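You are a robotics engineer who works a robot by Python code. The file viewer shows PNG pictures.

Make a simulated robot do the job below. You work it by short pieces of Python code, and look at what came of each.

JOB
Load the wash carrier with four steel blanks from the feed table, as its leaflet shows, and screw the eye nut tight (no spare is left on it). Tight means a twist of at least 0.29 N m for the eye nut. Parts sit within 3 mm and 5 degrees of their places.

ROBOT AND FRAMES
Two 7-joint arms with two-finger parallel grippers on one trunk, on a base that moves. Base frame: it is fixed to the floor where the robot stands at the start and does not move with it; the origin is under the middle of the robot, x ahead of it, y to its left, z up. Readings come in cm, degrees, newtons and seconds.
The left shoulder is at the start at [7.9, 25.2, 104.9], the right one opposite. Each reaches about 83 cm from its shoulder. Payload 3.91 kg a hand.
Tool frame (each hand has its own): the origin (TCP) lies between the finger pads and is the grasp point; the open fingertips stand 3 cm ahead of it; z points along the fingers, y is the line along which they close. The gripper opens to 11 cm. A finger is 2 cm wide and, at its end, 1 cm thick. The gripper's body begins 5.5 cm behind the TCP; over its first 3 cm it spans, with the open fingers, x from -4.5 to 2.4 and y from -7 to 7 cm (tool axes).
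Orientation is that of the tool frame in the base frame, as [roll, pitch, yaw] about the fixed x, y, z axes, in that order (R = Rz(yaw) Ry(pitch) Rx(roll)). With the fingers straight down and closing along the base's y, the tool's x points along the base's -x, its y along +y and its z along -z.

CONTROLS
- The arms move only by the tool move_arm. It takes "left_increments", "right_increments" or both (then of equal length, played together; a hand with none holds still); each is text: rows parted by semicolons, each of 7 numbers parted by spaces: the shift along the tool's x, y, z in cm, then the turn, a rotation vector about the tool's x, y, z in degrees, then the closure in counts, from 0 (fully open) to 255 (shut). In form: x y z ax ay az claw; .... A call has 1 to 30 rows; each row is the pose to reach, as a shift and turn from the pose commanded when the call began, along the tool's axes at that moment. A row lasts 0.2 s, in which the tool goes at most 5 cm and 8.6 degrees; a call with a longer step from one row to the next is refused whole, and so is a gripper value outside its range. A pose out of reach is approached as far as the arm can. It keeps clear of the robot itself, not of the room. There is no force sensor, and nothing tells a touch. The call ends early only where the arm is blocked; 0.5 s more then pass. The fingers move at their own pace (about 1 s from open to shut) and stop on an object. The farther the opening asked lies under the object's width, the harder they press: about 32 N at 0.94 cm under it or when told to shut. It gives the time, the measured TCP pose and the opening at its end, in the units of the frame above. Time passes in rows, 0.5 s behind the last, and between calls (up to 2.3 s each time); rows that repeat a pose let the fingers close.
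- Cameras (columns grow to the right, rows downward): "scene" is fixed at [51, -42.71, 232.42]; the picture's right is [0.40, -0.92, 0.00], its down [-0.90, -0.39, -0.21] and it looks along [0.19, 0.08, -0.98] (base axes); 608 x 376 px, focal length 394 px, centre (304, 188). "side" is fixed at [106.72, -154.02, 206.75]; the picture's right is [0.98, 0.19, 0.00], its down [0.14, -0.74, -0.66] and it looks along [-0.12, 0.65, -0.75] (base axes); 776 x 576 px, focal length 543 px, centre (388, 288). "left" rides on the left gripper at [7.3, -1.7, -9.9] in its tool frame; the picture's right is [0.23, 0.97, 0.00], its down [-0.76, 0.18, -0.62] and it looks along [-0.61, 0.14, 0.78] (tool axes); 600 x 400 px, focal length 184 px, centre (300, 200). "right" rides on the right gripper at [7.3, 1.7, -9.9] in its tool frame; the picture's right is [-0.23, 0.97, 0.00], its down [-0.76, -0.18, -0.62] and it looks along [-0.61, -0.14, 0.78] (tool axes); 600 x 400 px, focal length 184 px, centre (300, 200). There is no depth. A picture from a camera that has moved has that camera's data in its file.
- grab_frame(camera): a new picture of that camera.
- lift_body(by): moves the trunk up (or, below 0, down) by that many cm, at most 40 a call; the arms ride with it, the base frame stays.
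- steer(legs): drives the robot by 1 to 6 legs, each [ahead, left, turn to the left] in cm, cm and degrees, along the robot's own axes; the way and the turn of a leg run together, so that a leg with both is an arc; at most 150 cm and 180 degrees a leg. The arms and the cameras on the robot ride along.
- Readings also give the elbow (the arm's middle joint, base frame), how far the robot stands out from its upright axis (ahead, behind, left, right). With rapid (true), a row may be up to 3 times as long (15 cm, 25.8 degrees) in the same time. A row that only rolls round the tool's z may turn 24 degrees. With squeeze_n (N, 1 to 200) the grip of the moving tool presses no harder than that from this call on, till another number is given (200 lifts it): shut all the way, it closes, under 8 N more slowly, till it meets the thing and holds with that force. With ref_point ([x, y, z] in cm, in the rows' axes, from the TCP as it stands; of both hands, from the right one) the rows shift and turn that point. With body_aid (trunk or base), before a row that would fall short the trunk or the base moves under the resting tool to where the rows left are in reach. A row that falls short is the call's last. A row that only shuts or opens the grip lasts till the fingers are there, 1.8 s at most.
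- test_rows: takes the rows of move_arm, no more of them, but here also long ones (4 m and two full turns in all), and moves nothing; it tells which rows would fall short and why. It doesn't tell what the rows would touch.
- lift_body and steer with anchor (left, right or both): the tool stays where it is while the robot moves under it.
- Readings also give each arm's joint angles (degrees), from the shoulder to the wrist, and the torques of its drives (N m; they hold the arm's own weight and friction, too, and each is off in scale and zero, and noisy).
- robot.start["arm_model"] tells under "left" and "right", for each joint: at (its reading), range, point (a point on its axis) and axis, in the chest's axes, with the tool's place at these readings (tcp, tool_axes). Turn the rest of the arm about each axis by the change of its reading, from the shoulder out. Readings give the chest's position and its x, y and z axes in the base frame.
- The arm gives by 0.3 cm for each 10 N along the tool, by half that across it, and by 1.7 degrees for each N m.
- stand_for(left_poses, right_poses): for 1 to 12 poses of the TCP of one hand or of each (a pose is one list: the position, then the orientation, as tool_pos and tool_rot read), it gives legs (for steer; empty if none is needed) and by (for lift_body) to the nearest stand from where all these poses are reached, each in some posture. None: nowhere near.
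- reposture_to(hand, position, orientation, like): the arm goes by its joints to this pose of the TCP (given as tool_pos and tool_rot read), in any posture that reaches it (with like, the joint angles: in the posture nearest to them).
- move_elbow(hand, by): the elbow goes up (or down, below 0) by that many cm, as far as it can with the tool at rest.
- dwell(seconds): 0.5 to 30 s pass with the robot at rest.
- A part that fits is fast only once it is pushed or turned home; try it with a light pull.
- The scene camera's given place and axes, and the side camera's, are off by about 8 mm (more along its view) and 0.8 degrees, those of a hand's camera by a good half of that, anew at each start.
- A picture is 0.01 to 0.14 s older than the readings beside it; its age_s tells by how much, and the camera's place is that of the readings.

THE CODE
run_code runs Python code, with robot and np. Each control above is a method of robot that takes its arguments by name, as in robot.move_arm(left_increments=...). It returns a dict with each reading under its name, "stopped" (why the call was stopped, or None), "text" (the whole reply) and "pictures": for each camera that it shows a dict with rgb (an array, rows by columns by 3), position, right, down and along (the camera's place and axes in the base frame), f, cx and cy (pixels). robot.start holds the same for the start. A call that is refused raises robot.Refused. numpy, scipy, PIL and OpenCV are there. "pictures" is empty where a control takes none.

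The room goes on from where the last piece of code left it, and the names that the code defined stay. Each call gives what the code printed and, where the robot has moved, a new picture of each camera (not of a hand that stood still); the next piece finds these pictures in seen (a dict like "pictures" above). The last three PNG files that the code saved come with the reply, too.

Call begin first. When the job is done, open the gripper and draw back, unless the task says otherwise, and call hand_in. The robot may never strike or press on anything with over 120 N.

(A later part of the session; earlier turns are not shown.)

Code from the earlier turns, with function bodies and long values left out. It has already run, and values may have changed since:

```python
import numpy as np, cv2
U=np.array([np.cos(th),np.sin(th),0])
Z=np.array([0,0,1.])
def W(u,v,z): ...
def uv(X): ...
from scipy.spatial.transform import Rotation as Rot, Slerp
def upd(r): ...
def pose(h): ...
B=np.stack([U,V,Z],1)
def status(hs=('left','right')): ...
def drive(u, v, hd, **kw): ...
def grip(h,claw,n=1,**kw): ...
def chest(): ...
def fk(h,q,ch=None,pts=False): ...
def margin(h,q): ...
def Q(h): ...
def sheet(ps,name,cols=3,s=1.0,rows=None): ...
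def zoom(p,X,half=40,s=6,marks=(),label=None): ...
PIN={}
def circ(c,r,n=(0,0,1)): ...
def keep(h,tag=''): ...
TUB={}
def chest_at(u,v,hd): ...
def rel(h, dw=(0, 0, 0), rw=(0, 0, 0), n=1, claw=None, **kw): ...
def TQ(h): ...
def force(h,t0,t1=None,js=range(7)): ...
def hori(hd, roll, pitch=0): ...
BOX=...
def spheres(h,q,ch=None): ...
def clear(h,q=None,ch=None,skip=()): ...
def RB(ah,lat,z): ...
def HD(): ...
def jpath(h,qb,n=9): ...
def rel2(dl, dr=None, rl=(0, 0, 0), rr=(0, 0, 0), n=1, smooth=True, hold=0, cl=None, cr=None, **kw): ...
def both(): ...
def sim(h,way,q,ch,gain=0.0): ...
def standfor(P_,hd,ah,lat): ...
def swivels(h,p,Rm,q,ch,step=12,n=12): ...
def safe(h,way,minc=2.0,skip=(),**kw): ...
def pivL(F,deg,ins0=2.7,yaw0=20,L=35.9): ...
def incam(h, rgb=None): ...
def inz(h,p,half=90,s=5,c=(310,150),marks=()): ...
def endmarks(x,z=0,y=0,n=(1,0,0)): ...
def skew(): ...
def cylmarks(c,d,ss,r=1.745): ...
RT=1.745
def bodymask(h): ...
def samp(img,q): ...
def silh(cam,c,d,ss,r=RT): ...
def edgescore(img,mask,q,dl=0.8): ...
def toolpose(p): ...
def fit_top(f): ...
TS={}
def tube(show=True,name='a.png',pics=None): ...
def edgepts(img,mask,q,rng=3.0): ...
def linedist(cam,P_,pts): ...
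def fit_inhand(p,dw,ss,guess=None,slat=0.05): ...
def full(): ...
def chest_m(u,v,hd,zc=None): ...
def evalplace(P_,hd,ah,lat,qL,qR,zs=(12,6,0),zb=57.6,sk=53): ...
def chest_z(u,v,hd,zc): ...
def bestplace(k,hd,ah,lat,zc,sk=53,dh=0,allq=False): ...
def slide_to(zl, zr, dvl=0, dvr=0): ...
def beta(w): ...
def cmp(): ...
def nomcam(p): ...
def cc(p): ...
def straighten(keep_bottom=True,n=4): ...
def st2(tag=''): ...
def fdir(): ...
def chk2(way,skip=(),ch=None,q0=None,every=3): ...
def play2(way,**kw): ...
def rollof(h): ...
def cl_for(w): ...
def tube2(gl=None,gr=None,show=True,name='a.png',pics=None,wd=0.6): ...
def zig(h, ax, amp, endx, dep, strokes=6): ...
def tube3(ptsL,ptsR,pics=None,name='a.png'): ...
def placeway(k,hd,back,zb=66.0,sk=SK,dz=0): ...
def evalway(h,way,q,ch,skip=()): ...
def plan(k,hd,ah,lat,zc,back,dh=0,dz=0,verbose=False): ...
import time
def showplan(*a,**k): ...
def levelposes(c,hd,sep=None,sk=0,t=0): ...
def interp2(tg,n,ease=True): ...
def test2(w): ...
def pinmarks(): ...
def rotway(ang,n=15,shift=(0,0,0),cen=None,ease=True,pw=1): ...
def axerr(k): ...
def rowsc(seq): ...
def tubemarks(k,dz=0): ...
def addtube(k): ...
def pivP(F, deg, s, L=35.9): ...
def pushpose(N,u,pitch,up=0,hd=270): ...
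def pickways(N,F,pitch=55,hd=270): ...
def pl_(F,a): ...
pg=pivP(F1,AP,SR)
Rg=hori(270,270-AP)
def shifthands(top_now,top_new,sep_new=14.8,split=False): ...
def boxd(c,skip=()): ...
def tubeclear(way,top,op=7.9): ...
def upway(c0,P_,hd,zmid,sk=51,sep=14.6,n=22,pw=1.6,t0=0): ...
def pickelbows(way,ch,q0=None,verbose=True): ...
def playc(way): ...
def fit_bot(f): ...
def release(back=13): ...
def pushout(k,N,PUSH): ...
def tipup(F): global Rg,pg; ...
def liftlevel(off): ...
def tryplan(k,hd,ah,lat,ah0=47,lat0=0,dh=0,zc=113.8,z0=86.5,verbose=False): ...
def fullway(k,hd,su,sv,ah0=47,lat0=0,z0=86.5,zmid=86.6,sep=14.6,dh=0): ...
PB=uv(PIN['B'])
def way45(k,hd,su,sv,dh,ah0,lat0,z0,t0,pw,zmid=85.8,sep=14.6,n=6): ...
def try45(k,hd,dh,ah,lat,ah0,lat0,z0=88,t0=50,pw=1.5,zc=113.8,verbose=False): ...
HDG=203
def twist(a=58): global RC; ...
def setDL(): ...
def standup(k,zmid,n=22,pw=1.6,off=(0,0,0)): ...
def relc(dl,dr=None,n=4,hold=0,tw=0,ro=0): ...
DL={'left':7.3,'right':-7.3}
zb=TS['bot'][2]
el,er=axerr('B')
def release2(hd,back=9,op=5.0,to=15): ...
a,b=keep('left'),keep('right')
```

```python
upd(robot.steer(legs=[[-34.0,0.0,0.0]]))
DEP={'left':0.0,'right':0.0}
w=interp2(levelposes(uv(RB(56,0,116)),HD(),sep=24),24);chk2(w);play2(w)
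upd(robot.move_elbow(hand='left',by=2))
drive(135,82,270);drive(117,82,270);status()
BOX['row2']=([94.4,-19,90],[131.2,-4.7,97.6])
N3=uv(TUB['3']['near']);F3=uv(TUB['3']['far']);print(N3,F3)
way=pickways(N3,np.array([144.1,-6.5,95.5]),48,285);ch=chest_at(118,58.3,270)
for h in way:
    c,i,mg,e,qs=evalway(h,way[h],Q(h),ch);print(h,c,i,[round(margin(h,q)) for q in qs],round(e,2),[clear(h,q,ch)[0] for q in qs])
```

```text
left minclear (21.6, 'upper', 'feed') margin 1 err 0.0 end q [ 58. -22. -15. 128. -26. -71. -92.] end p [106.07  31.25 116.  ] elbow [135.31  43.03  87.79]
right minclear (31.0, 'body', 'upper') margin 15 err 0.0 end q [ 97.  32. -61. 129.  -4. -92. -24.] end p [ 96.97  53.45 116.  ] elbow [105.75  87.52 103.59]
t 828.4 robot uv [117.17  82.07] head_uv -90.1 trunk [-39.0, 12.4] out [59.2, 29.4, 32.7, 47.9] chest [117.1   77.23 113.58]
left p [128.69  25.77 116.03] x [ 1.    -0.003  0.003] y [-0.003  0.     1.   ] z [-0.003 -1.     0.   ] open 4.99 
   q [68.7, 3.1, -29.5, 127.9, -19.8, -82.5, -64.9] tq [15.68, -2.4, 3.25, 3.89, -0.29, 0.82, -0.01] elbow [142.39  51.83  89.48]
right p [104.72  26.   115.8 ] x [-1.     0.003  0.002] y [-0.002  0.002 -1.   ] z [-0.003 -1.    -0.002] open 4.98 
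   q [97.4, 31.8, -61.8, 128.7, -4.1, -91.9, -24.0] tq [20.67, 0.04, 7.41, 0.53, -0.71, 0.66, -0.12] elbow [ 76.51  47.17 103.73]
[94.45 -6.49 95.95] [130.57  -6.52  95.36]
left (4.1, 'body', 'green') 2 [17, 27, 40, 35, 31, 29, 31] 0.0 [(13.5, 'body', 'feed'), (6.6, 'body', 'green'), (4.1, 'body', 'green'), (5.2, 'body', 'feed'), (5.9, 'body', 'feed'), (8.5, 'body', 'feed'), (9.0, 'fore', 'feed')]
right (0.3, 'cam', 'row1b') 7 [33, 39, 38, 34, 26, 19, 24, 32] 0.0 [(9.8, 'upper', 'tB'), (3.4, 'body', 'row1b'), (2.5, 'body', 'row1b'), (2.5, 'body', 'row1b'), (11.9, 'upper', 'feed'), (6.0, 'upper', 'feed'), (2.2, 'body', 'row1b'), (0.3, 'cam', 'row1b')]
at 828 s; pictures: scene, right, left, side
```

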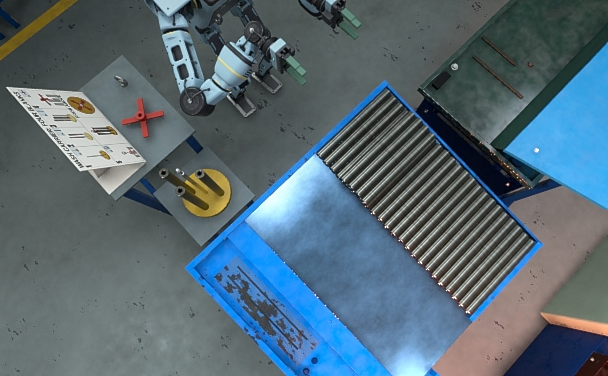

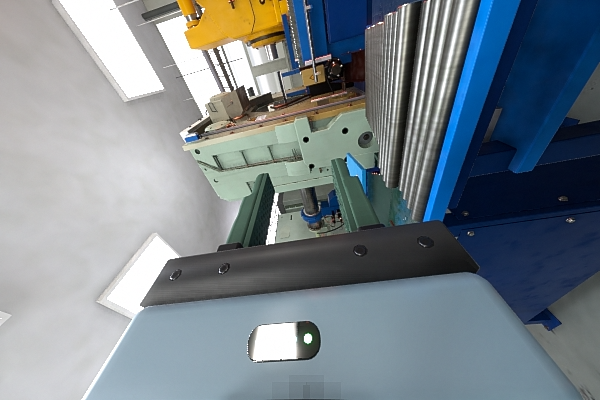

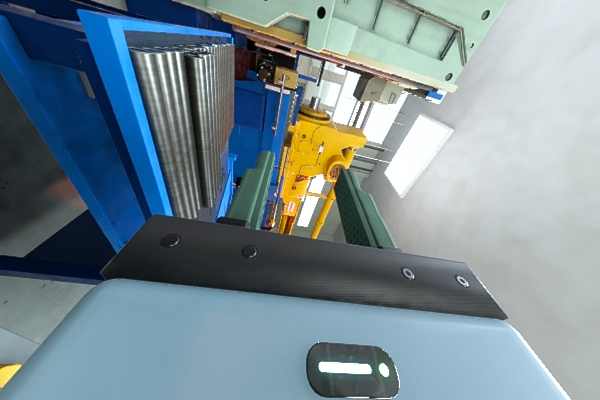

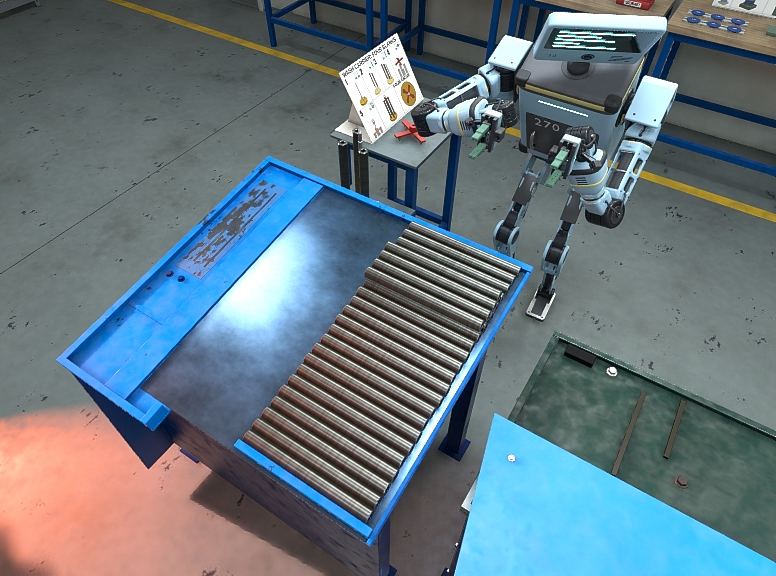

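```python
AP=39;INS=3.9;SR=35.9-INS-14.5
TUB['3']['near']=W(94.55,-6.55,95.72);TUB['3']['far']=W(130.55,-6.5,95.5);N3=uv(TUB['3']['near']);F3=uv(TUB['3']['far']);PUSH=144.1-F3[0]
drive(118,58.3,270)
way=pickways(N3,F3+[PUSH,0,0],48,285)
safe('left',way['left'][:1],claw=100)
safe('right',way['right'][:1],claw=255)
safe('right',[pushpose(N3,N3[0]-3.5,48,2.5,285)])
b=keep('right');a=keep('left')
mk=[circ(TUB[k]['near'],RT,U) for k in '3'];mk2=[circ(TUB[k]['far'],RT,U) for k in '3']
sheet([zoom(b,TUB['3']['near'],60,6,marks=mk),zoom(a,TUB['3']['far'],60,6,marks=mk2)],'a.png',cols=2);status()
```

```text
t 836.1 robot uv [118.1   58.64] head_uv -90.4 trunk [-39.0, 12.4] out [65.5, 29.5, 54.8, 57.5] chest [117.88  53.57 113.59]
left p [147.38   1.96 107.54] x [ 0.94 -0.34 -0.  ] y [-0.001 -0.002  1.   ] z [-0.34  -0.94  -0.002] open 6.72 
   q [43.1, 41.0, -0.9, 127.1, 37.6, -41.6, -75.9] tq [11.57, 7.24, 5.54, 4.28, -0.08, 0.91, -0.07] elbow [164.93  42.04  88.99]
right p [ 90.39  -4.24 100.35] x [-0.967 -0.254  0.   ] y [-0.188  0.718 -0.67 ] z [ 0.17  -0.648 -0.742] open 0.0 
   q [92.5, 50.8, -52.6, 104.2, 57.1, -73.5, -59.5] tq [21.39, 1.86, 8.71, 1.96, -0.32, 0.84, -0.03] elbow [ 68.09  30.36 104.41]
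at 836 s; pictures: scene, right, left, side, a.png
```

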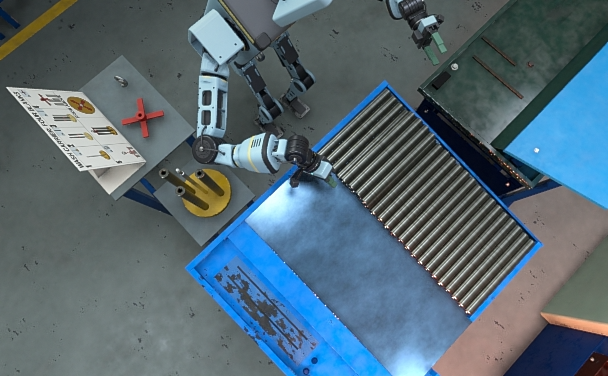

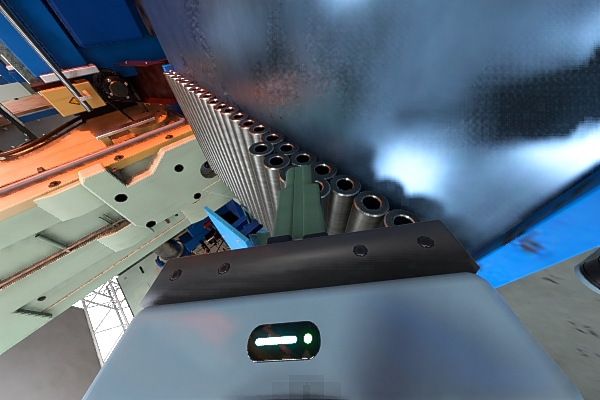

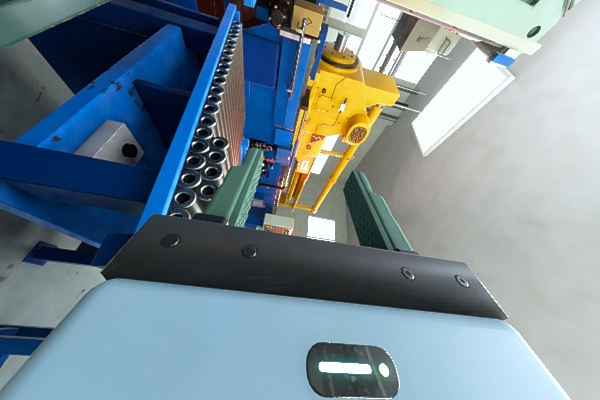

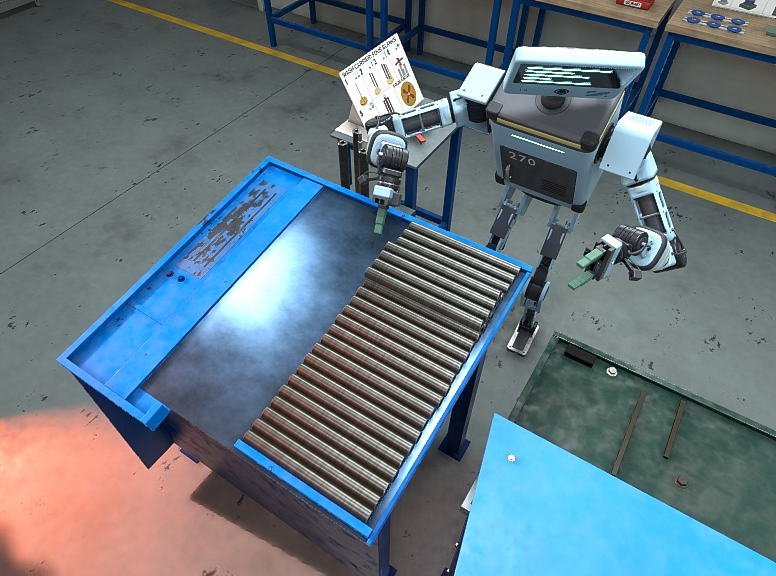

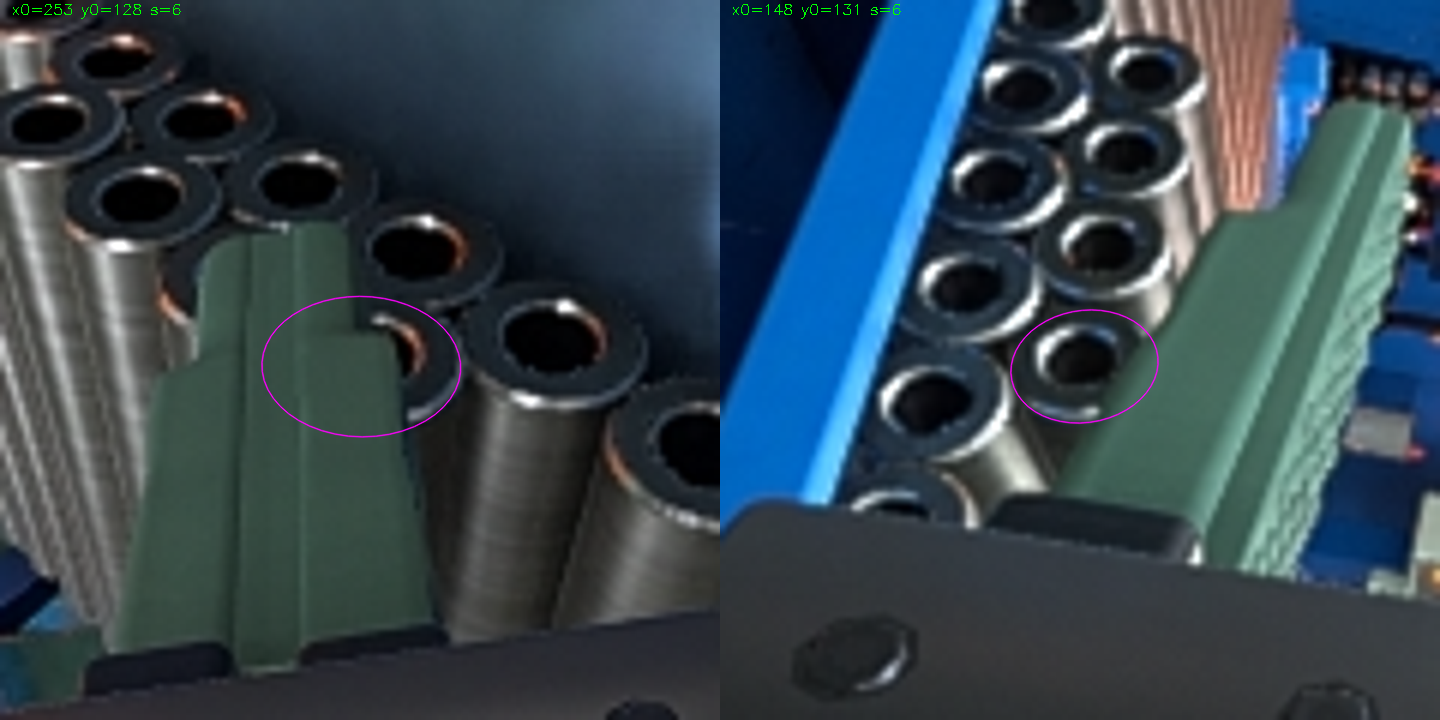

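```python
print(clear('right'));pushout('3',N3,PUSH)
```

```text
[(5.5, 'body', 'row1b'), (5.9, 'body', 'row1')]
[-0.08 -0.04  0.12] [ 1.46 -2.31 -0.38  1.51  0.21  0.52 -0.01]
[ 0.11  0.07 -0.21] [ 1.13 -3.19 -1.01  2.02  0.43 -0.06  0.  ]
at 846 s; pictures: scene, right, side, a.png
```

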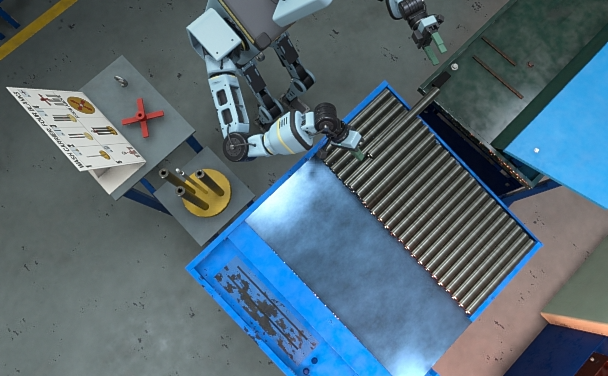

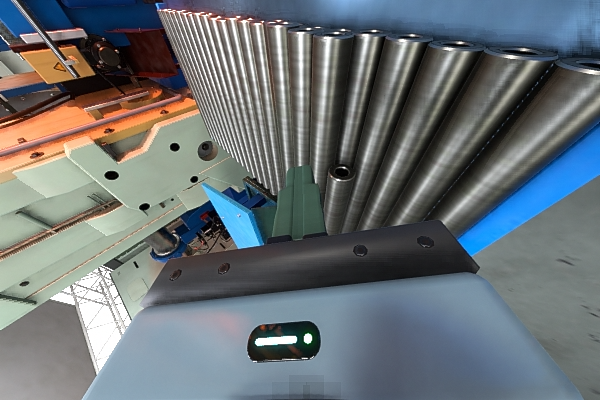

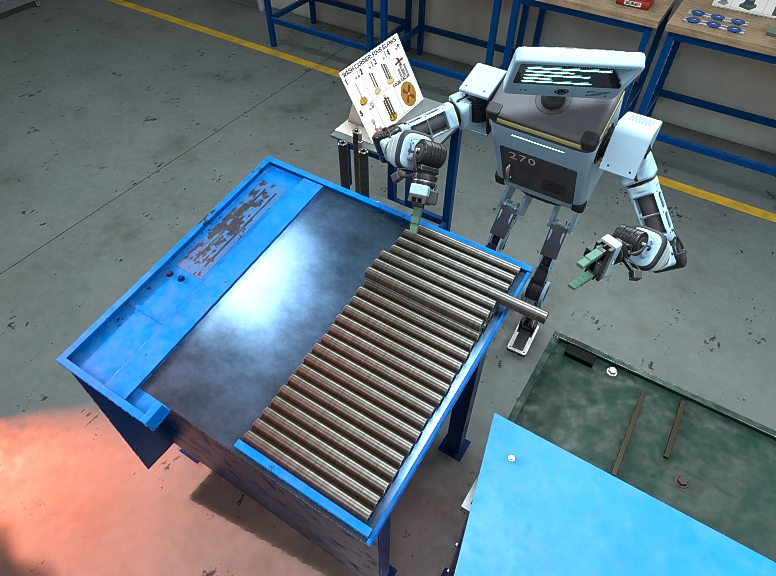

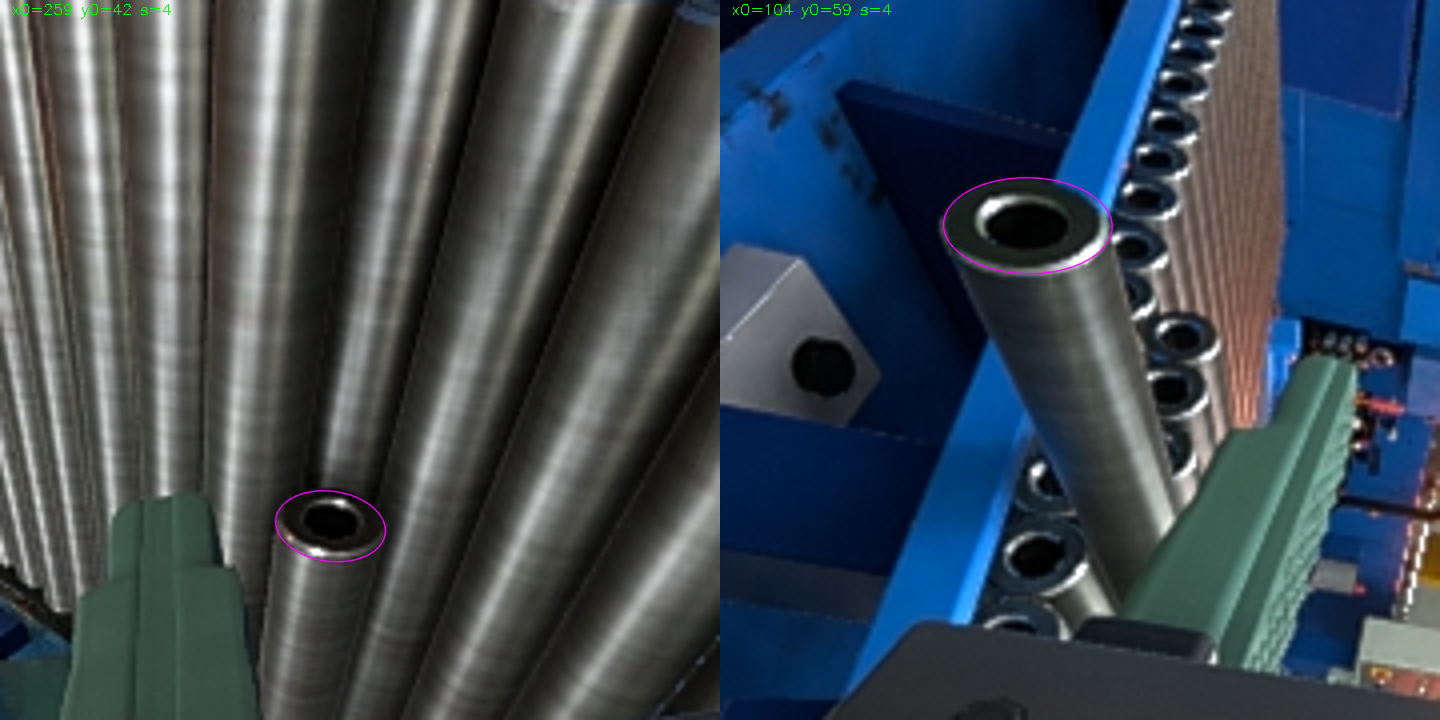

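```python
F3=np.array([144.08,-6.5,95.48]);tipup(F3)
print([clear('right',q)[0] for q,e in sim('right',[(W(*(pg+[0,x,0])),Rg) for x in(6,4,2,0)],Q('right'),chest())])
```

```text
[-0.21 -0.16  0.18] [(3.6, 'body', 'feed'), (4.8, 'body', 'green')]
3.51 [-0.18 -0.11 -0.06]
[ 0.11 -0.07  0.23] 3.5 [24.09 -2.89  5.36  7.55 -0.71  2.46  0.18]
[(2.7, 'cam', 'row1b'), (1.9, 'cam', 'row1b'), (1.8, 'cam', 'row1b'), (1.8, 'cam', 'row1b')]
at 860 s; pictures: scene, right, left, side, a.png
```

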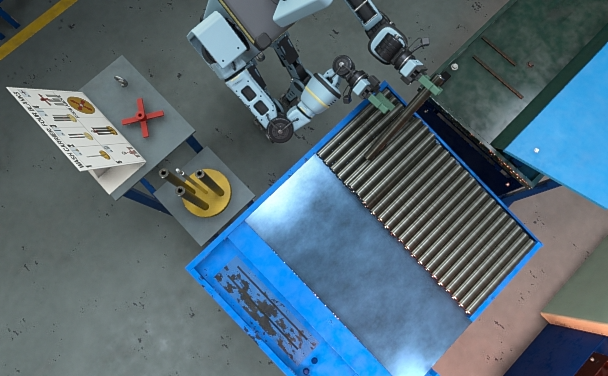

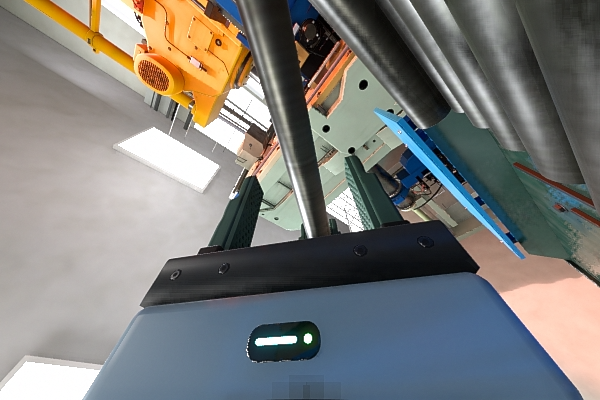

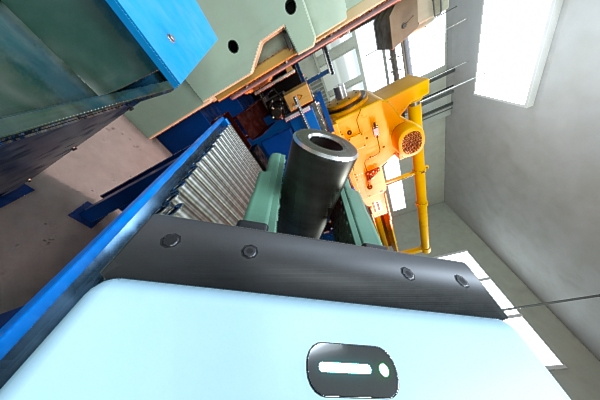

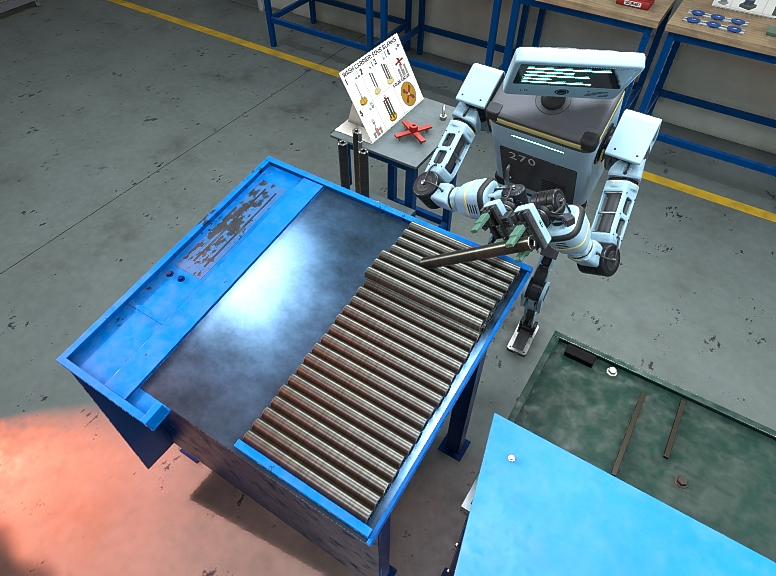

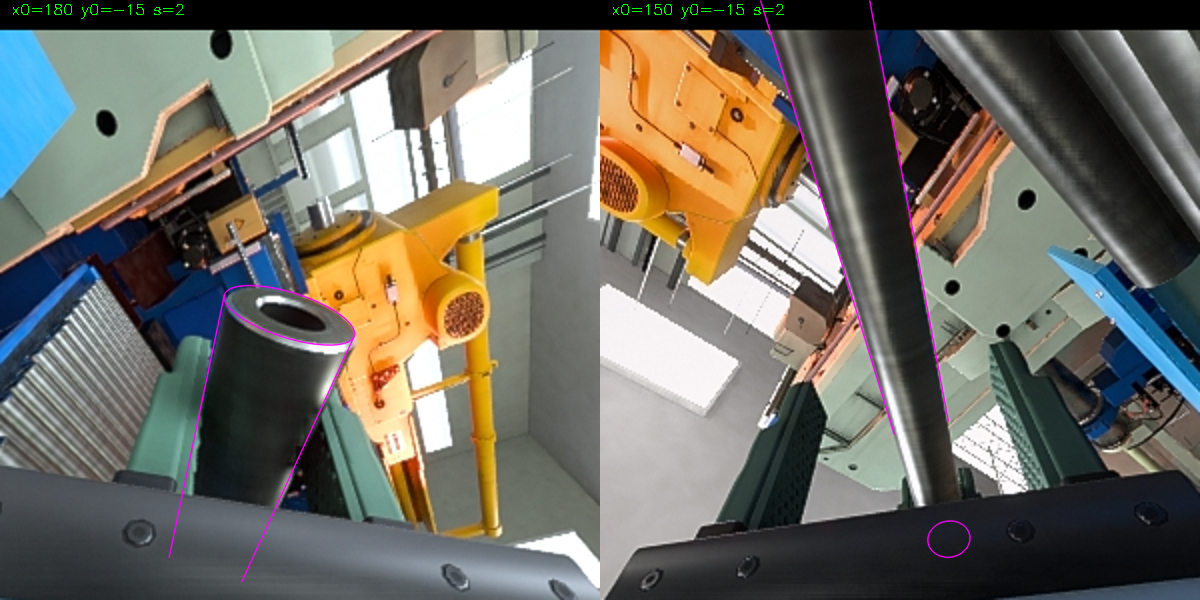

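```python
liftlevel(np.array([0.03,0.6,0.1]))
```

```text
gripped 862.8 L [132.08  -6.85 115.58] R [120.64  -6.05 106.19] d [11.44 -0.8   9.39] skew [51.1, 51.1] open 3.5 3.48 tq7 0.19 -0.33
left minclear (6.7, 'fore', 'feed') margin 12 err 0.0 end q [ 77. -11. -24. 104. -26. -70. -69.] end p [124.08  -6.85 119.08] elbow [135.34  25.33  93.52]
right minclear (2.5, 'cam', 'row1b') margin 28 err 0.0 end q [107.  24. -66. 108.  -0. -81. -22.] end p [109.28  -6.05 118.98] elbow [ 81.59  20.69 107.78]
level 865.2 L [124.07  -6.83 119.04] R [109.26  -5.96 119.04] d [14.81 -0.87  0.  ] skew [89.7, 89.8] open 3.5 3.48 tq7 0.27 -0.1
90.20000121846597 -90.0
t 865.2 depth L -0.4 R -0.1 top above L 7.19 dir [ 0.999 -0.047 -0.004] bottom [ 95.36  -5.13 119.05] open 3.5 3.48
at 865 s; pictures: scene, right, left, side, a.png, b.png
```

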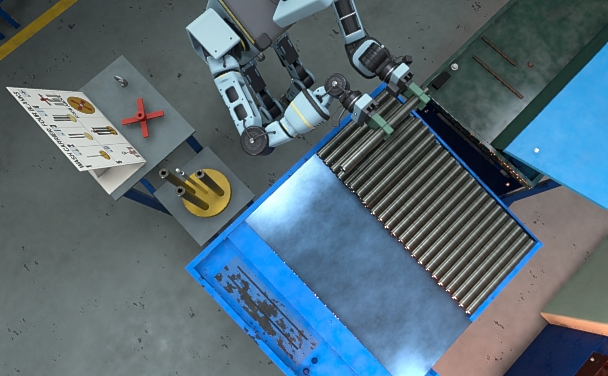

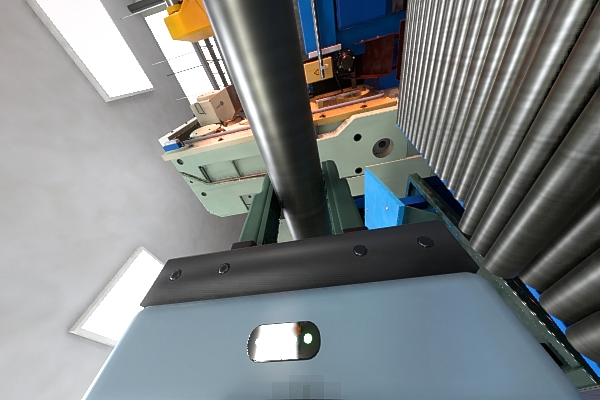

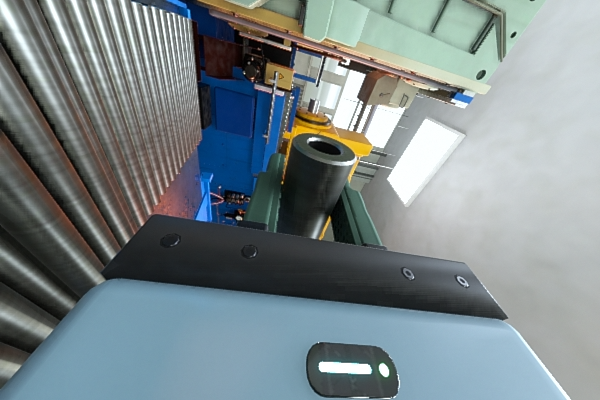

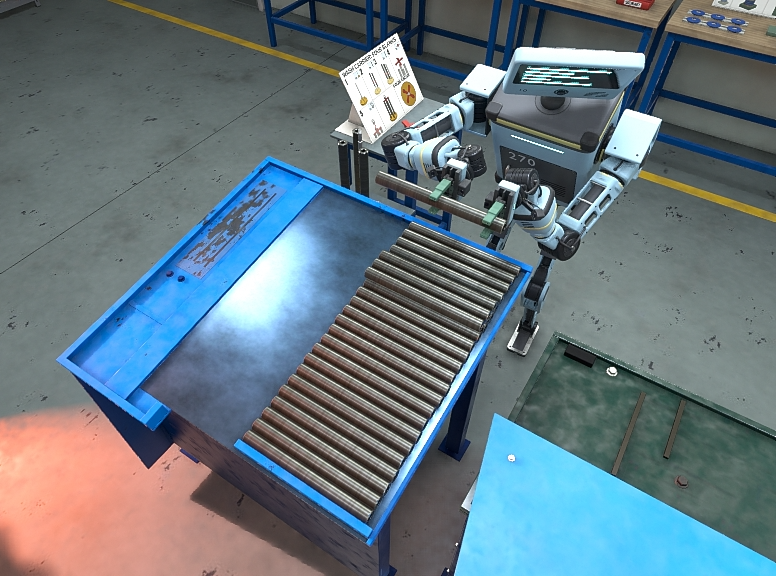

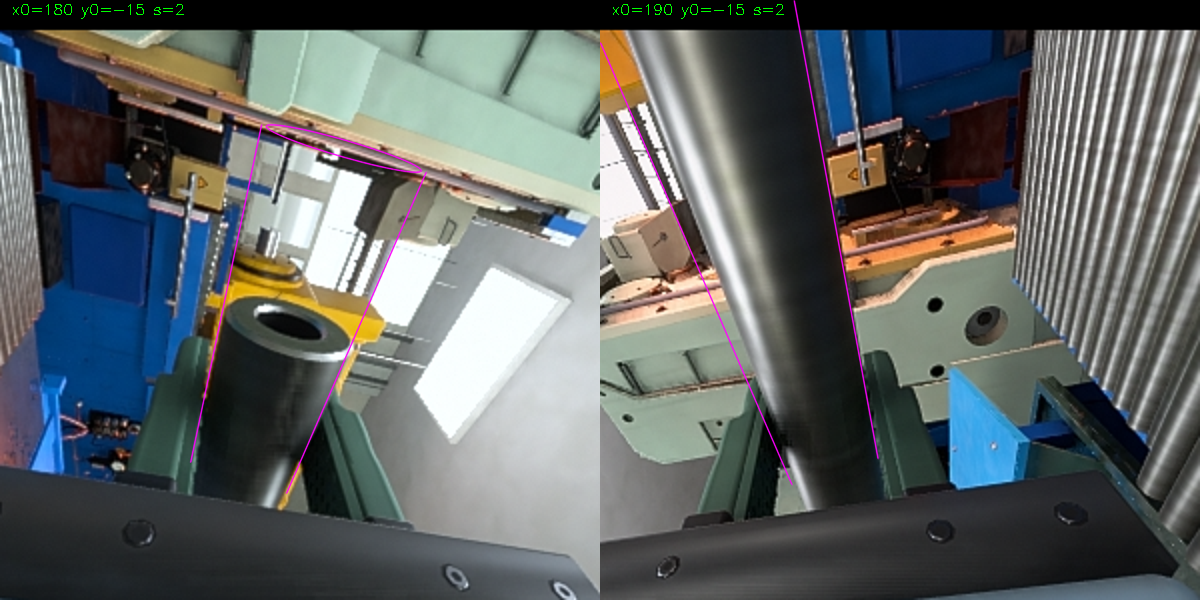

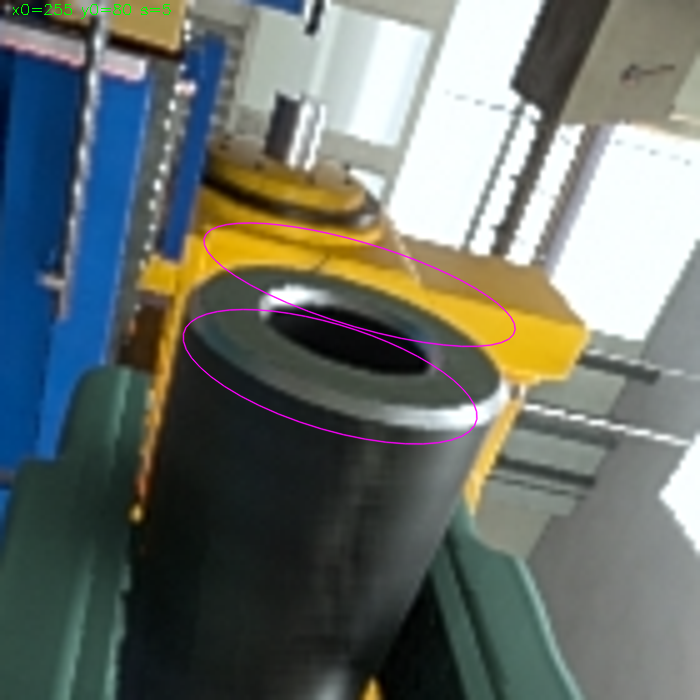

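```python
grip('left',cl_for(4.8),n=1);rel('left',(0,0.8,0),n=3);grip('left',255,n=1);st2('left back')
tube2(0.4,0.55,wd=0.4)
DEP={'left':0.2,'right':0.2}
t0_=time.time()
for hd,dh,ah,lat in[(184,0,66,-5),(184,8,66,-8),(184,16,66,-14),(188,8,66,-8),(180,12,66,-10)]: try45('A',hd,dh,ah,lat,50,lat+4,z0=90,t0=55)
try45('A',184,8,66,-7,50,-3,z0=90,t0=55,verbose=True)
print(time.time()-t0_)
```

```text
left back 868.2 L [124.17  -5.86 118.93] R [109.26  -6.   119.01] d [14.91  0.14 -0.08] skew [89.7, 89.7] open 3.49 3.48 tq7 0.0 -0.11
t 868.2 depth L 0.5 R 0.55 top above L 7.27 dir [ 1.     0.004 -0.001] bottom [ 95.54  -6.55 118.91] open 3.49 3.48
A 184 dh 0 ah 66 lat -5 ah0 50 lat0 -1 zc 113.8 (126, 40) [(np.float64(1.0), (-0.8, 'fore', 'row1b'), 9, 101, 97), (np.float64(6.9), (3.0, 'cam', 'upper'), 19, 89, 70)] [(3.2, 'fingerR', 'tB', 6)]
A 184 dh 8 ah 66 lat -8 ah0 50 lat0 -4 zc 113.8 (126, 46) [(np.float64(3.7), (0.6, 'upper', 'row1b'), 16, 103, 101), (np.float64(6.8), (2.9, 'cam', 'upper'), 19, 89, 67)] [(3.2, 'fingerR', 'tB', 6)]
A 184 dh 16 ah 66 lat -14 ah0 50 lat0 -10 zc 113.8 (127, 50) [(np.float64(-93.6), (4.7, 'body', 'tB'), 8, 82, 45), (np.float64(6.6), (2.6, 'cam', 'upper'), 22, 86, 55)] [(1.7, 'tube', 'upper', 2)]
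A 188 dh 8 ah 66 lat -8 ah0 50 lat0 -4 zc 113.8 (126, 51) [(np.float64(5.0), (1.6, 'upper', 'feed'), 17, 83, 49), (np.float64(5.8), (1.9, 'cam', 'upper'), 19, 89, 67)] [(2.1, 'tube', 'upper', 2)]
A 180 dh 12 ah 66 lat -10 ah0 50 lat0 -6 zc 113.8 (127, 44) [(np.float64(0.5), (-2.7, 'upper', 'row1b'), 16, 100, 94), (np.float64(7.8), (3.8, 'cam', 'upper'), 20, 86, 57)] [(3.2, 'fingerR', 'tB', 6)]
left el 114.9 mg 3 [ 124.    7. -130.  120.   -4. -105.  -68.] [12.1, 12.7, 13.8, 14.9, 10.9, 7.1, 4.9, 4.7, 4.7] ('body', 'tB')
left el 111.2 mg 11 [ 117.   12. -123.  120.  -11. -104.  -77.] [8.4, 9.1, 10.4, 11.9, 10.9, 7.1, 4.9, 4.7, 4.7] ('body', 'tB')
left el 107.2 mg 14 [ 109.   16. -116.  120.  -17. -101.  -86.] [4.8, 5.4, 6.5, 7.8, 9.1, 7.1, 4.9, 4.7, 4.7] ('body', 'tB')
left el 103.2 mg 17 [ 101.   19. -108.  120.  -23.  -98.  -95.] [0.8, 1.3, 2.3, 3.6, 5.2, 6.8, 4.9, 4.7, 4.7] ('upper', 'row1b')
left el 99.2 mg 19 [  93.   21.  -99.  120.  -29.  -94. -103.] [-3.2, -2.7, -1.8, -0.3, 1.6, 3.6, 4.9, 3.9, 4.3] ('upper', 'row1b')
left el 95.3 mg 21 [  84.   22.  -91.  120.  -33.  -90. -110.] [-6.5, -6.5, -5.6, -3.8, -1.3, 0.9, 2.4, 2.1, 3.3] ('upper', 'row1b')
left el 91.6 mg 22 [  75.   21.  -82.  120.  -37.  -85. -118.] [-6.5, -6.5, -6.5, -6.2, -3.8, -1.2, 0.7, 1.2, 3.0] ('upper', 'feed')
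left el 88.2 mg 21 [  66.   19.  -73.  120.  -41.  -79. -125.] [-6.5, -6.5, -6.5, -5.3, -3.5, -1.3, 0.4, 1.5, 3.4] ('upper', 'feed')
left el 85.3 mg 21 [  57.   16.  -65.  120.  -44.  -72. -132.] [-5.2, -5.0, -4.5, -3.5, -1.9, 0.0, 1.5, 2.5, 4.1] ('upper', 'feed')
left el 82.8 mg 19 [  49.   12.  -57.  120.  -46.  -66. -139.] [-2.2, -2.1, -1.7, -1.0, 0.2, 1.8, 3.1, 3.9, 4.7] ('upper', 'feed')
left el 81.1 mg 13 [  42.    6.  -50.  120.  -47.  -58. -147.] [1.5, 1.5, 1.6, 2.1, 2.9, 4.2, 4.9, 4.7, 4.7] ('upper', 'feed')
left el 80.2 mg 6 [  35.   -0.  -43.  120.  -47.  -51. -155.] [5.4, 5.3, 5.3, 5.4, 5.7, 6.3, 4.9, 4.7, 4.7] ('body', 'tB')
right el 96.8 mg 4 [  90.   17. -116.  107.  -29. -111.   27.] [12.7, 12.6, 11.6, 8.4, 4.9, 2.9, 3.0, 3.0, 3.0] ('cam', 'upper')
right el 93.9 mg 9 [  83.   20. -108.  107.  -37. -106.   20.] [12.7, 12.6, 11.6, 8.4, 4.9, 2.9, 3.0, 3.0, 3.0] ('cam', 'upper')
right el 91.0 mg 14 [  75.   21.  -99.  107.  -44. -101.   13.] [12.7, 12.6, 11.6, 8.4, 4.9, 2.9, 3.0, 3.0, 3.0] ('cam', 'upper')
right el 88.3 mg 17 [ 67.  22. -90. 107. -50. -95.   8.] [12.7, 12.6, 11.6, 8.4, 4.9, 2.9, 3.0, 3.0, 3.0] ('cam', 'upper')
right el 85.8 mg 17 [ 59.  21. -81. 107. -55. -89.   3.] [12.7, 12.6, 11.6, 8.4, 4.9, 2.9, 3.0, 3.0, 3.0] ('cam', 'upper')
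right el 83.6 mg 16 [ 51.  19. -72. 107. -61. -81.  -2.] [12.7, 12.6, 11.6, 8.4, 4.9, 2.9, 3.0, 3.0, 3.0] ('cam', 'upper')
right el 81.8 mg 15 [ 43.  16. -63. 107. -66. -74.  -6.] [12.7, 12.6, 11.6, 8.4, 4.9, 2.9, 3.0, 3.0, 3.0] ('cam', 'upper')
right el 80.4 mg 14 [ 35.  12. -54. 107. -70. -65.  -9.] [12.7, 12.6, 11.6, 8.4, 4.9, 2.9, 3.0, 3.0, 3.0] ('cam', 'upper')
right el 79.6 mg 13 [ 29.   6. -46. 107. -75. -56. -13.] [12.7, 12.6, 11.6, 8.4, 4.9, 2.9, 3.0, 3.0, 3.0] ('cam', 'upper')
right el 79.5 mg 12 [ 23.  -0. -38. 107. -80. -47. -15.] [12.7, 12.6, 11.6, 8.4, 4.9, 2.9, 3.0, 3.0, 3.0] ('cam', 'upper')
right el 80.2 mg 12 [ 18.  -8. -31. 107. -85. -37. -17.] [12.7, 12.6, 11.6, 8.4, 4.9, 2.9, 3.0, 3.0, 3.0] ('cam', 'upper')
right el 81.5 mg 7 [ 13. -16. -25. 107. -91. -28. -18.] [12.7, 12.6, 11.6, 8.4, 4.9, 2.9, 3.0, 3.0, 3.0] ('cam', 'upper')
A 184 dh 8 ah 66 lat -7 ah0 50 lat0 -3 zc 113.8 (126, 47) [(np.float64(4.2), (0.8, 'upper', 'row1b'), 17, 103, 101), (np.float64(6.3), (2.9, 'cam', 'upper'), 17, 88, 67)] [(3.2, 'fingerR', 'tB', 6)]
21.051287174224854
at 868 s; pictures: scene, left, side, a.png
```

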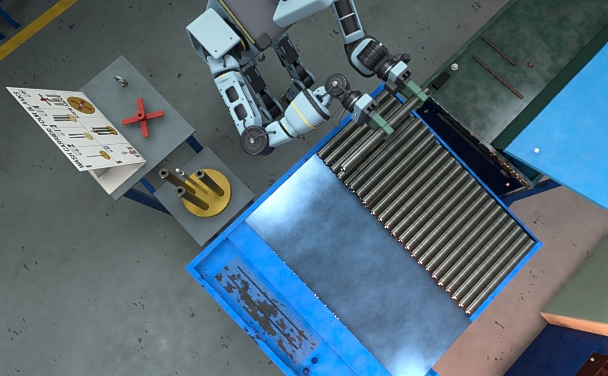

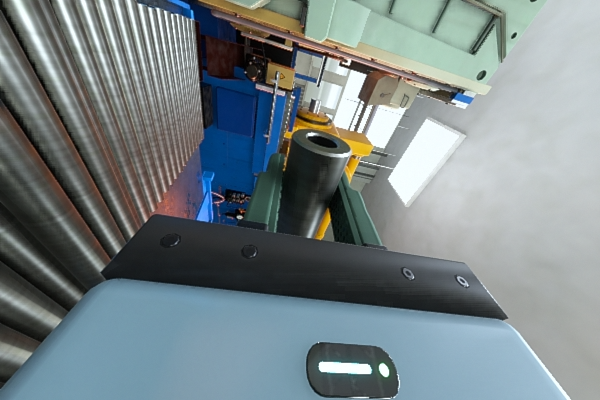

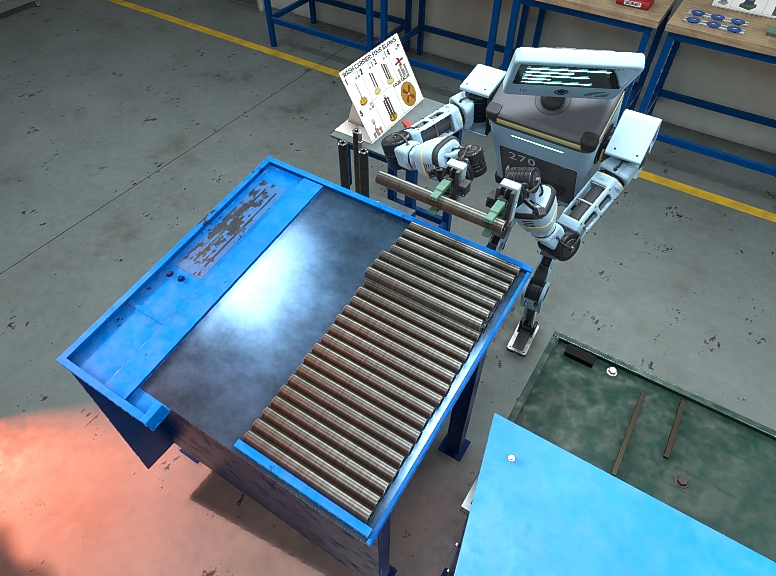

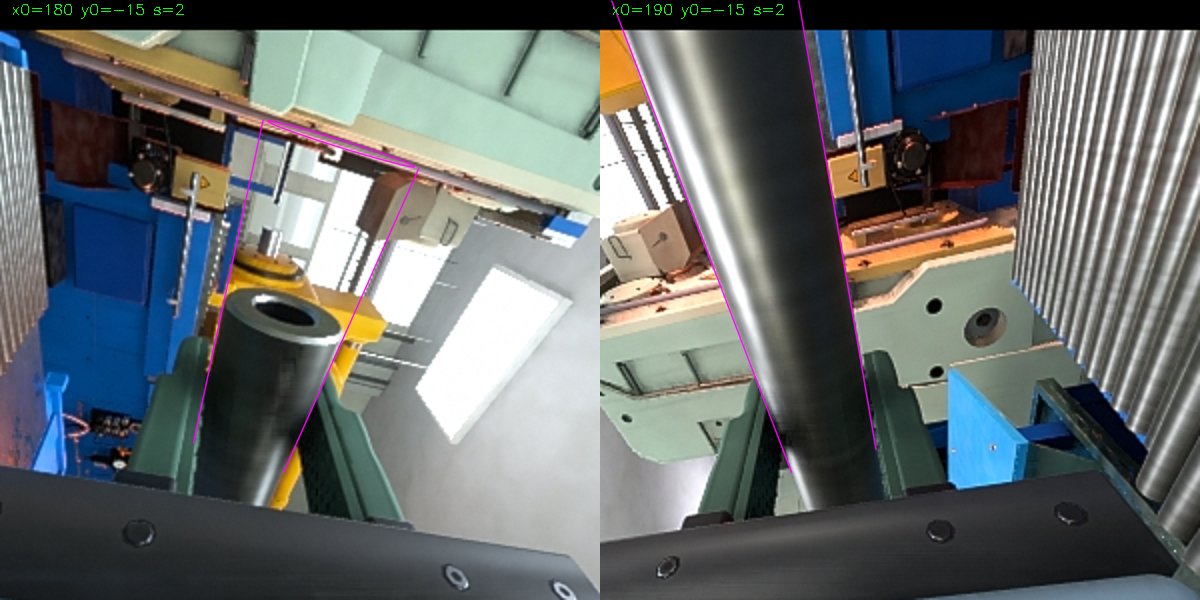

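```python
DEP={'left':0.5,'right':0.55}
shifthands(3.45,11.2)
tube2(0.3,0.3,wd=0.7)
PA=uv(PIN['A']);HDG=184;RH_=192
su,sv=standfor(PA,RH_,65.5,-7.5);pu,pv=standfor(PA,RH_,65.5+36,-7.5);print(su,sv,pu,pv)
drive(130,75,270);drive(pu,pv+8,RH_);drive(pu,pv,RH_);st2('pre')
upd(robot.move_elbow(hand='left',by=22));status()
DEP={'left':float(TS['fl']['c'][2]),'right':float(TS['fr']['c'][2])}
w=interp2(levelposes(uv(RB(50,-3.5,99)),HD()-8),18);chk2(w);print(tubeclear(w,11.2,3.5)[:2],test2(w))
```

```text
right out 871.0 L [124.18  -5.92 118.91] R [101.69  -6.13 118.89] d [22.49  0.21  0.02] skew [90.0, 89.8] open 3.49 3.5 tq7 -0.09 -0.2
left in 874.0 L [116.52  -6.   118.8 ] R [101.66  -6.07 118.97] d [14.86  0.07 -0.17] skew [89.8, 89.5] open 3.47 3.5 tq7 -0.25 -0.11
t 874.0 depth L 0.1 R 0.3 top above L 10.53 dir [ 1.     0.009 -0.008] bottom [ 91.13  -6.43 118.97] open 3.47 3.5
125.54800552919747 46.80210874305971 160.76131915561447 54.28692961249905
pre 884.5 L [ 97.44  41.7  118.79] R [ 94.22  55.97 118.96] d [  3.22 -14.27  -0.17] skew [89.6, 89.5] open 3.47 3.5 tq7 -0.13 -0.06
t 886.5 robot uv [160.62  54.13] head_uv 192.4 trunk [-39.0, 12.4] out [67.5, 29.2, 34.2, 50.2] chest [155.97  53.19 114.1 ]
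left p [ 97.41  41.67 118.54] x [ 0.22  -0.976 -0.007] y [-0.004 -0.008  1.   ] z [-0.976 -0.22  -0.005] open 3.47 
   q [126.5, 11.5, -91.0, 95.8, 9.2, -84.5, 0.6] tq [27.84, 0.38, 13.14, -1.37, -2.64, 0.08, -0.24] elbow [128.5   17.86 118.36]
right p [ 94.28  56.09 118.8 ] x [-0.216  0.976  0.009] y [-0.     0.009 -1.   ] z [-0.976 -0.216 -0.002] open 3.5 
   q [104.0, 36.3, -63.4, 113.0, 3.1, -74.7, -22.5] tq [32.53, -0.51, 13.78, 2.95, -2.29, 2.14, 0.02] elbow [117.51  88.6  107.88]
left minclear (6.0, 'upper', 'row1b') margin 17 err 0.0 end q [ 110.   23. -111.  126.  -18.  -98.   15.] end p [111.7   39.46  99.  ] elbow [131.3   11.36 107.88]
right minclear (40.2, 'body', 'feed') margin 10 err 0.0 end q [  81.   29.  -85.  131.  -36. -105.  -10.] end p [110.76  54.19  99.  ] elbow [121.73  85.23  95.23]
[(17.2, 'tube', 'feed', 17), (28.3, 'fingerL', 'feed', 17)] every row is in reach
at 887 s; pictures: scene, right, left, side, a.png
```

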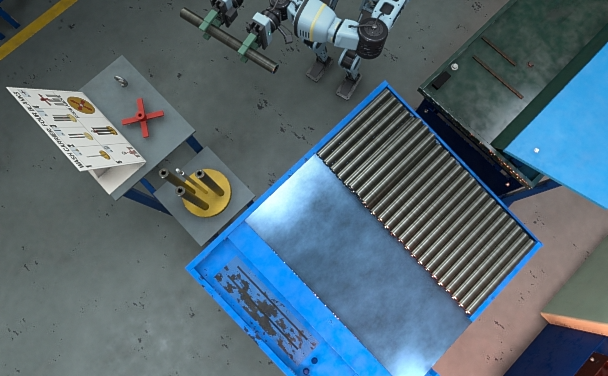

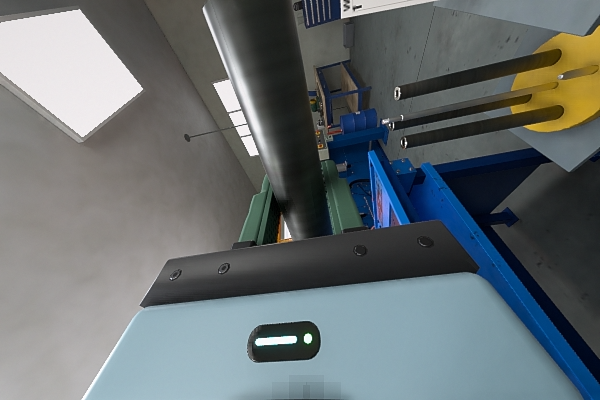

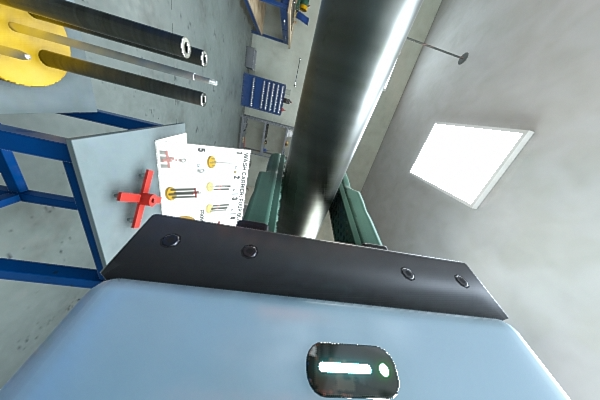

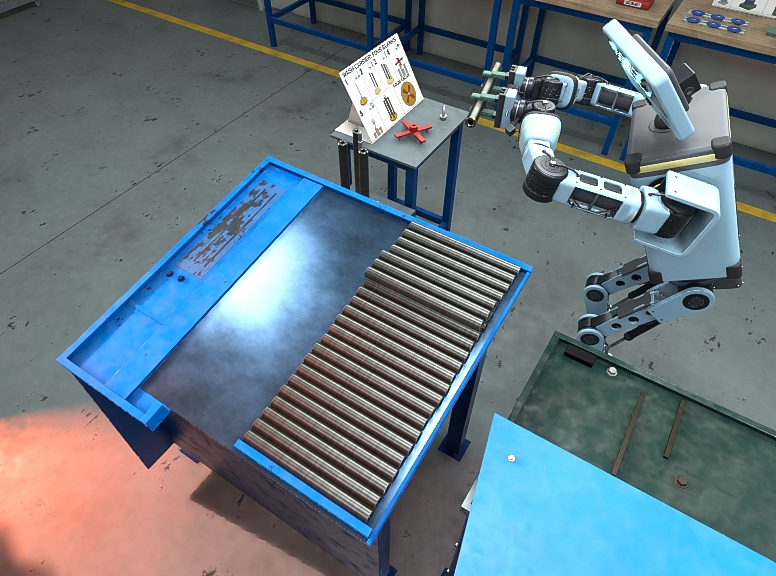

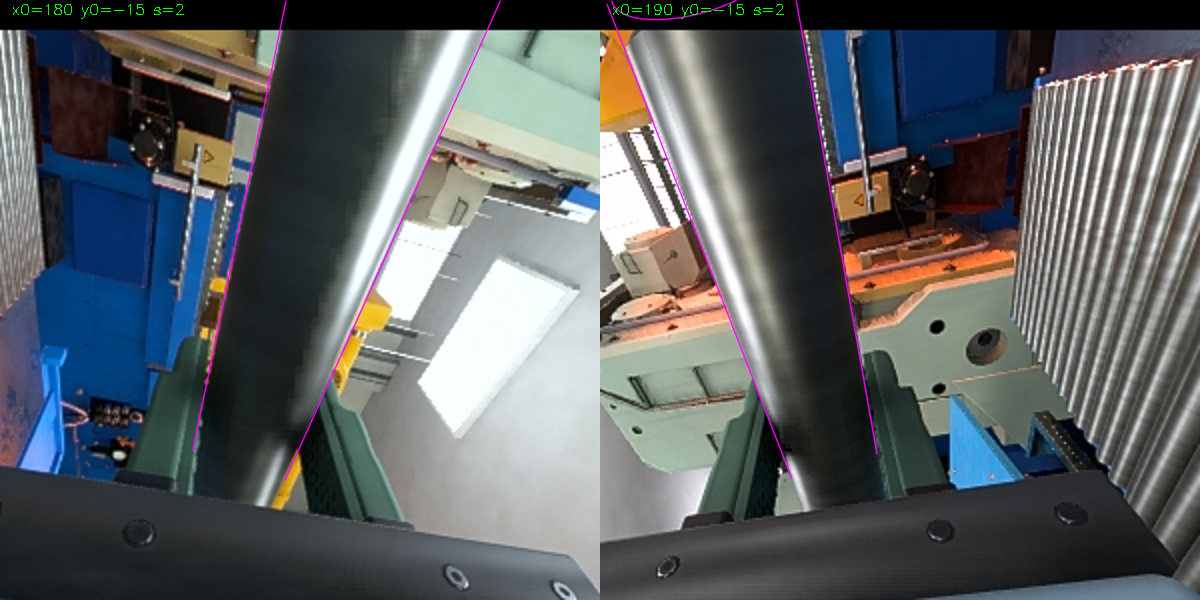

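```python
upd(robot.move_elbow(hand='right',by=-6));print(Q('right'))
def chain(q0,zl=104,ah0=51,lat0=-4.5,z0=90.5):
    c=uv(RB(ah0,lat0,zl));hh=HD()-8;out={}
    way2=way45('A',HDG,su,sv,8,ah0,lat0,z0,55,1.8,zmid=85.5);ch2=chest_at(su,sv,RH_)
    for h in q0:
        way=[levelposes(c,hh,14.7)[h],levelposes(c,hh,14.7,25)[h],levelposes(c,hh,14.7,51)[h]]+[levelposes(c+[0,0,(z0-zl)*t/55],hh,14.7,51,t)[h] for t in(18,37,55)]
        qs=sim(h,way,q0[h],chest());qs2=sim(h,way2[h],qs[-1][0],ch2)
        print(h,'here',[clear(h,q)[0][0] for q,e in qs],[round(margin(h,q)) for q,e in qs],qs[-1][0].round(),'el',round(fk(h,qs[-1][0],None,True)[2][3][2],1))
        print('   stand',[clear(h,q,ch2)[0][0] for q,e in qs2],[round(margin(h,q)) for q,e in qs2],qs2[-1][0].round(),round(max(e for q,e in qs+qs2),2))
    print(tubeclear({h:way2[h][:7] for h in way2},11))
chain({h:Q(h) for h in DL})
```

```text
[ 91.9  29.3 -47.6 113.   -1.1 -74.9 -36.2]
left here [8.9, 12.8, 17.0, 18.6, 20.4, 22.1] [18, 16, 16, 15, 14, 10] [ 133.   -3. -137.  117.    7. -102.  -55.] el 120.1
   stand [16.5, 16.7, 17.0, 15.0, 11.1, 7.2, 4.9, 4.9, 4.6] [10, 10, 9, 7, 4, 1, 0, 0, 0] [ 108.  -18. -147.   60.    4.  -72.  -87.] 0.84
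right here [41.2, 41.1, 39.4, 38.6, 38.2, 37.4] [10, 10, 9, 16, 23, 28] [ 59.  23. -79. 108. -55. -87.   3.] el 86.5
   stand [11.0, 11.2, 10.9, 8.3, 5.1, 2.9, 3.0, 3.0, 3.0] [28, 29, 31, 36, 39, 35, 32, 27, 18] [ 66.  -5. -77.  29. -70. -59.  82.] 0.0
[(1.2, 'fingerL', 'rod', 6), (1.4, 'fingerR', 'rod', 6), (1.8, 'tube', 'upper', 0), (3.2, 'fingerR', 'tB', 6), (4.0, 'tube', 'rod', 6)]
at 888 s; pictures: scene, side
```

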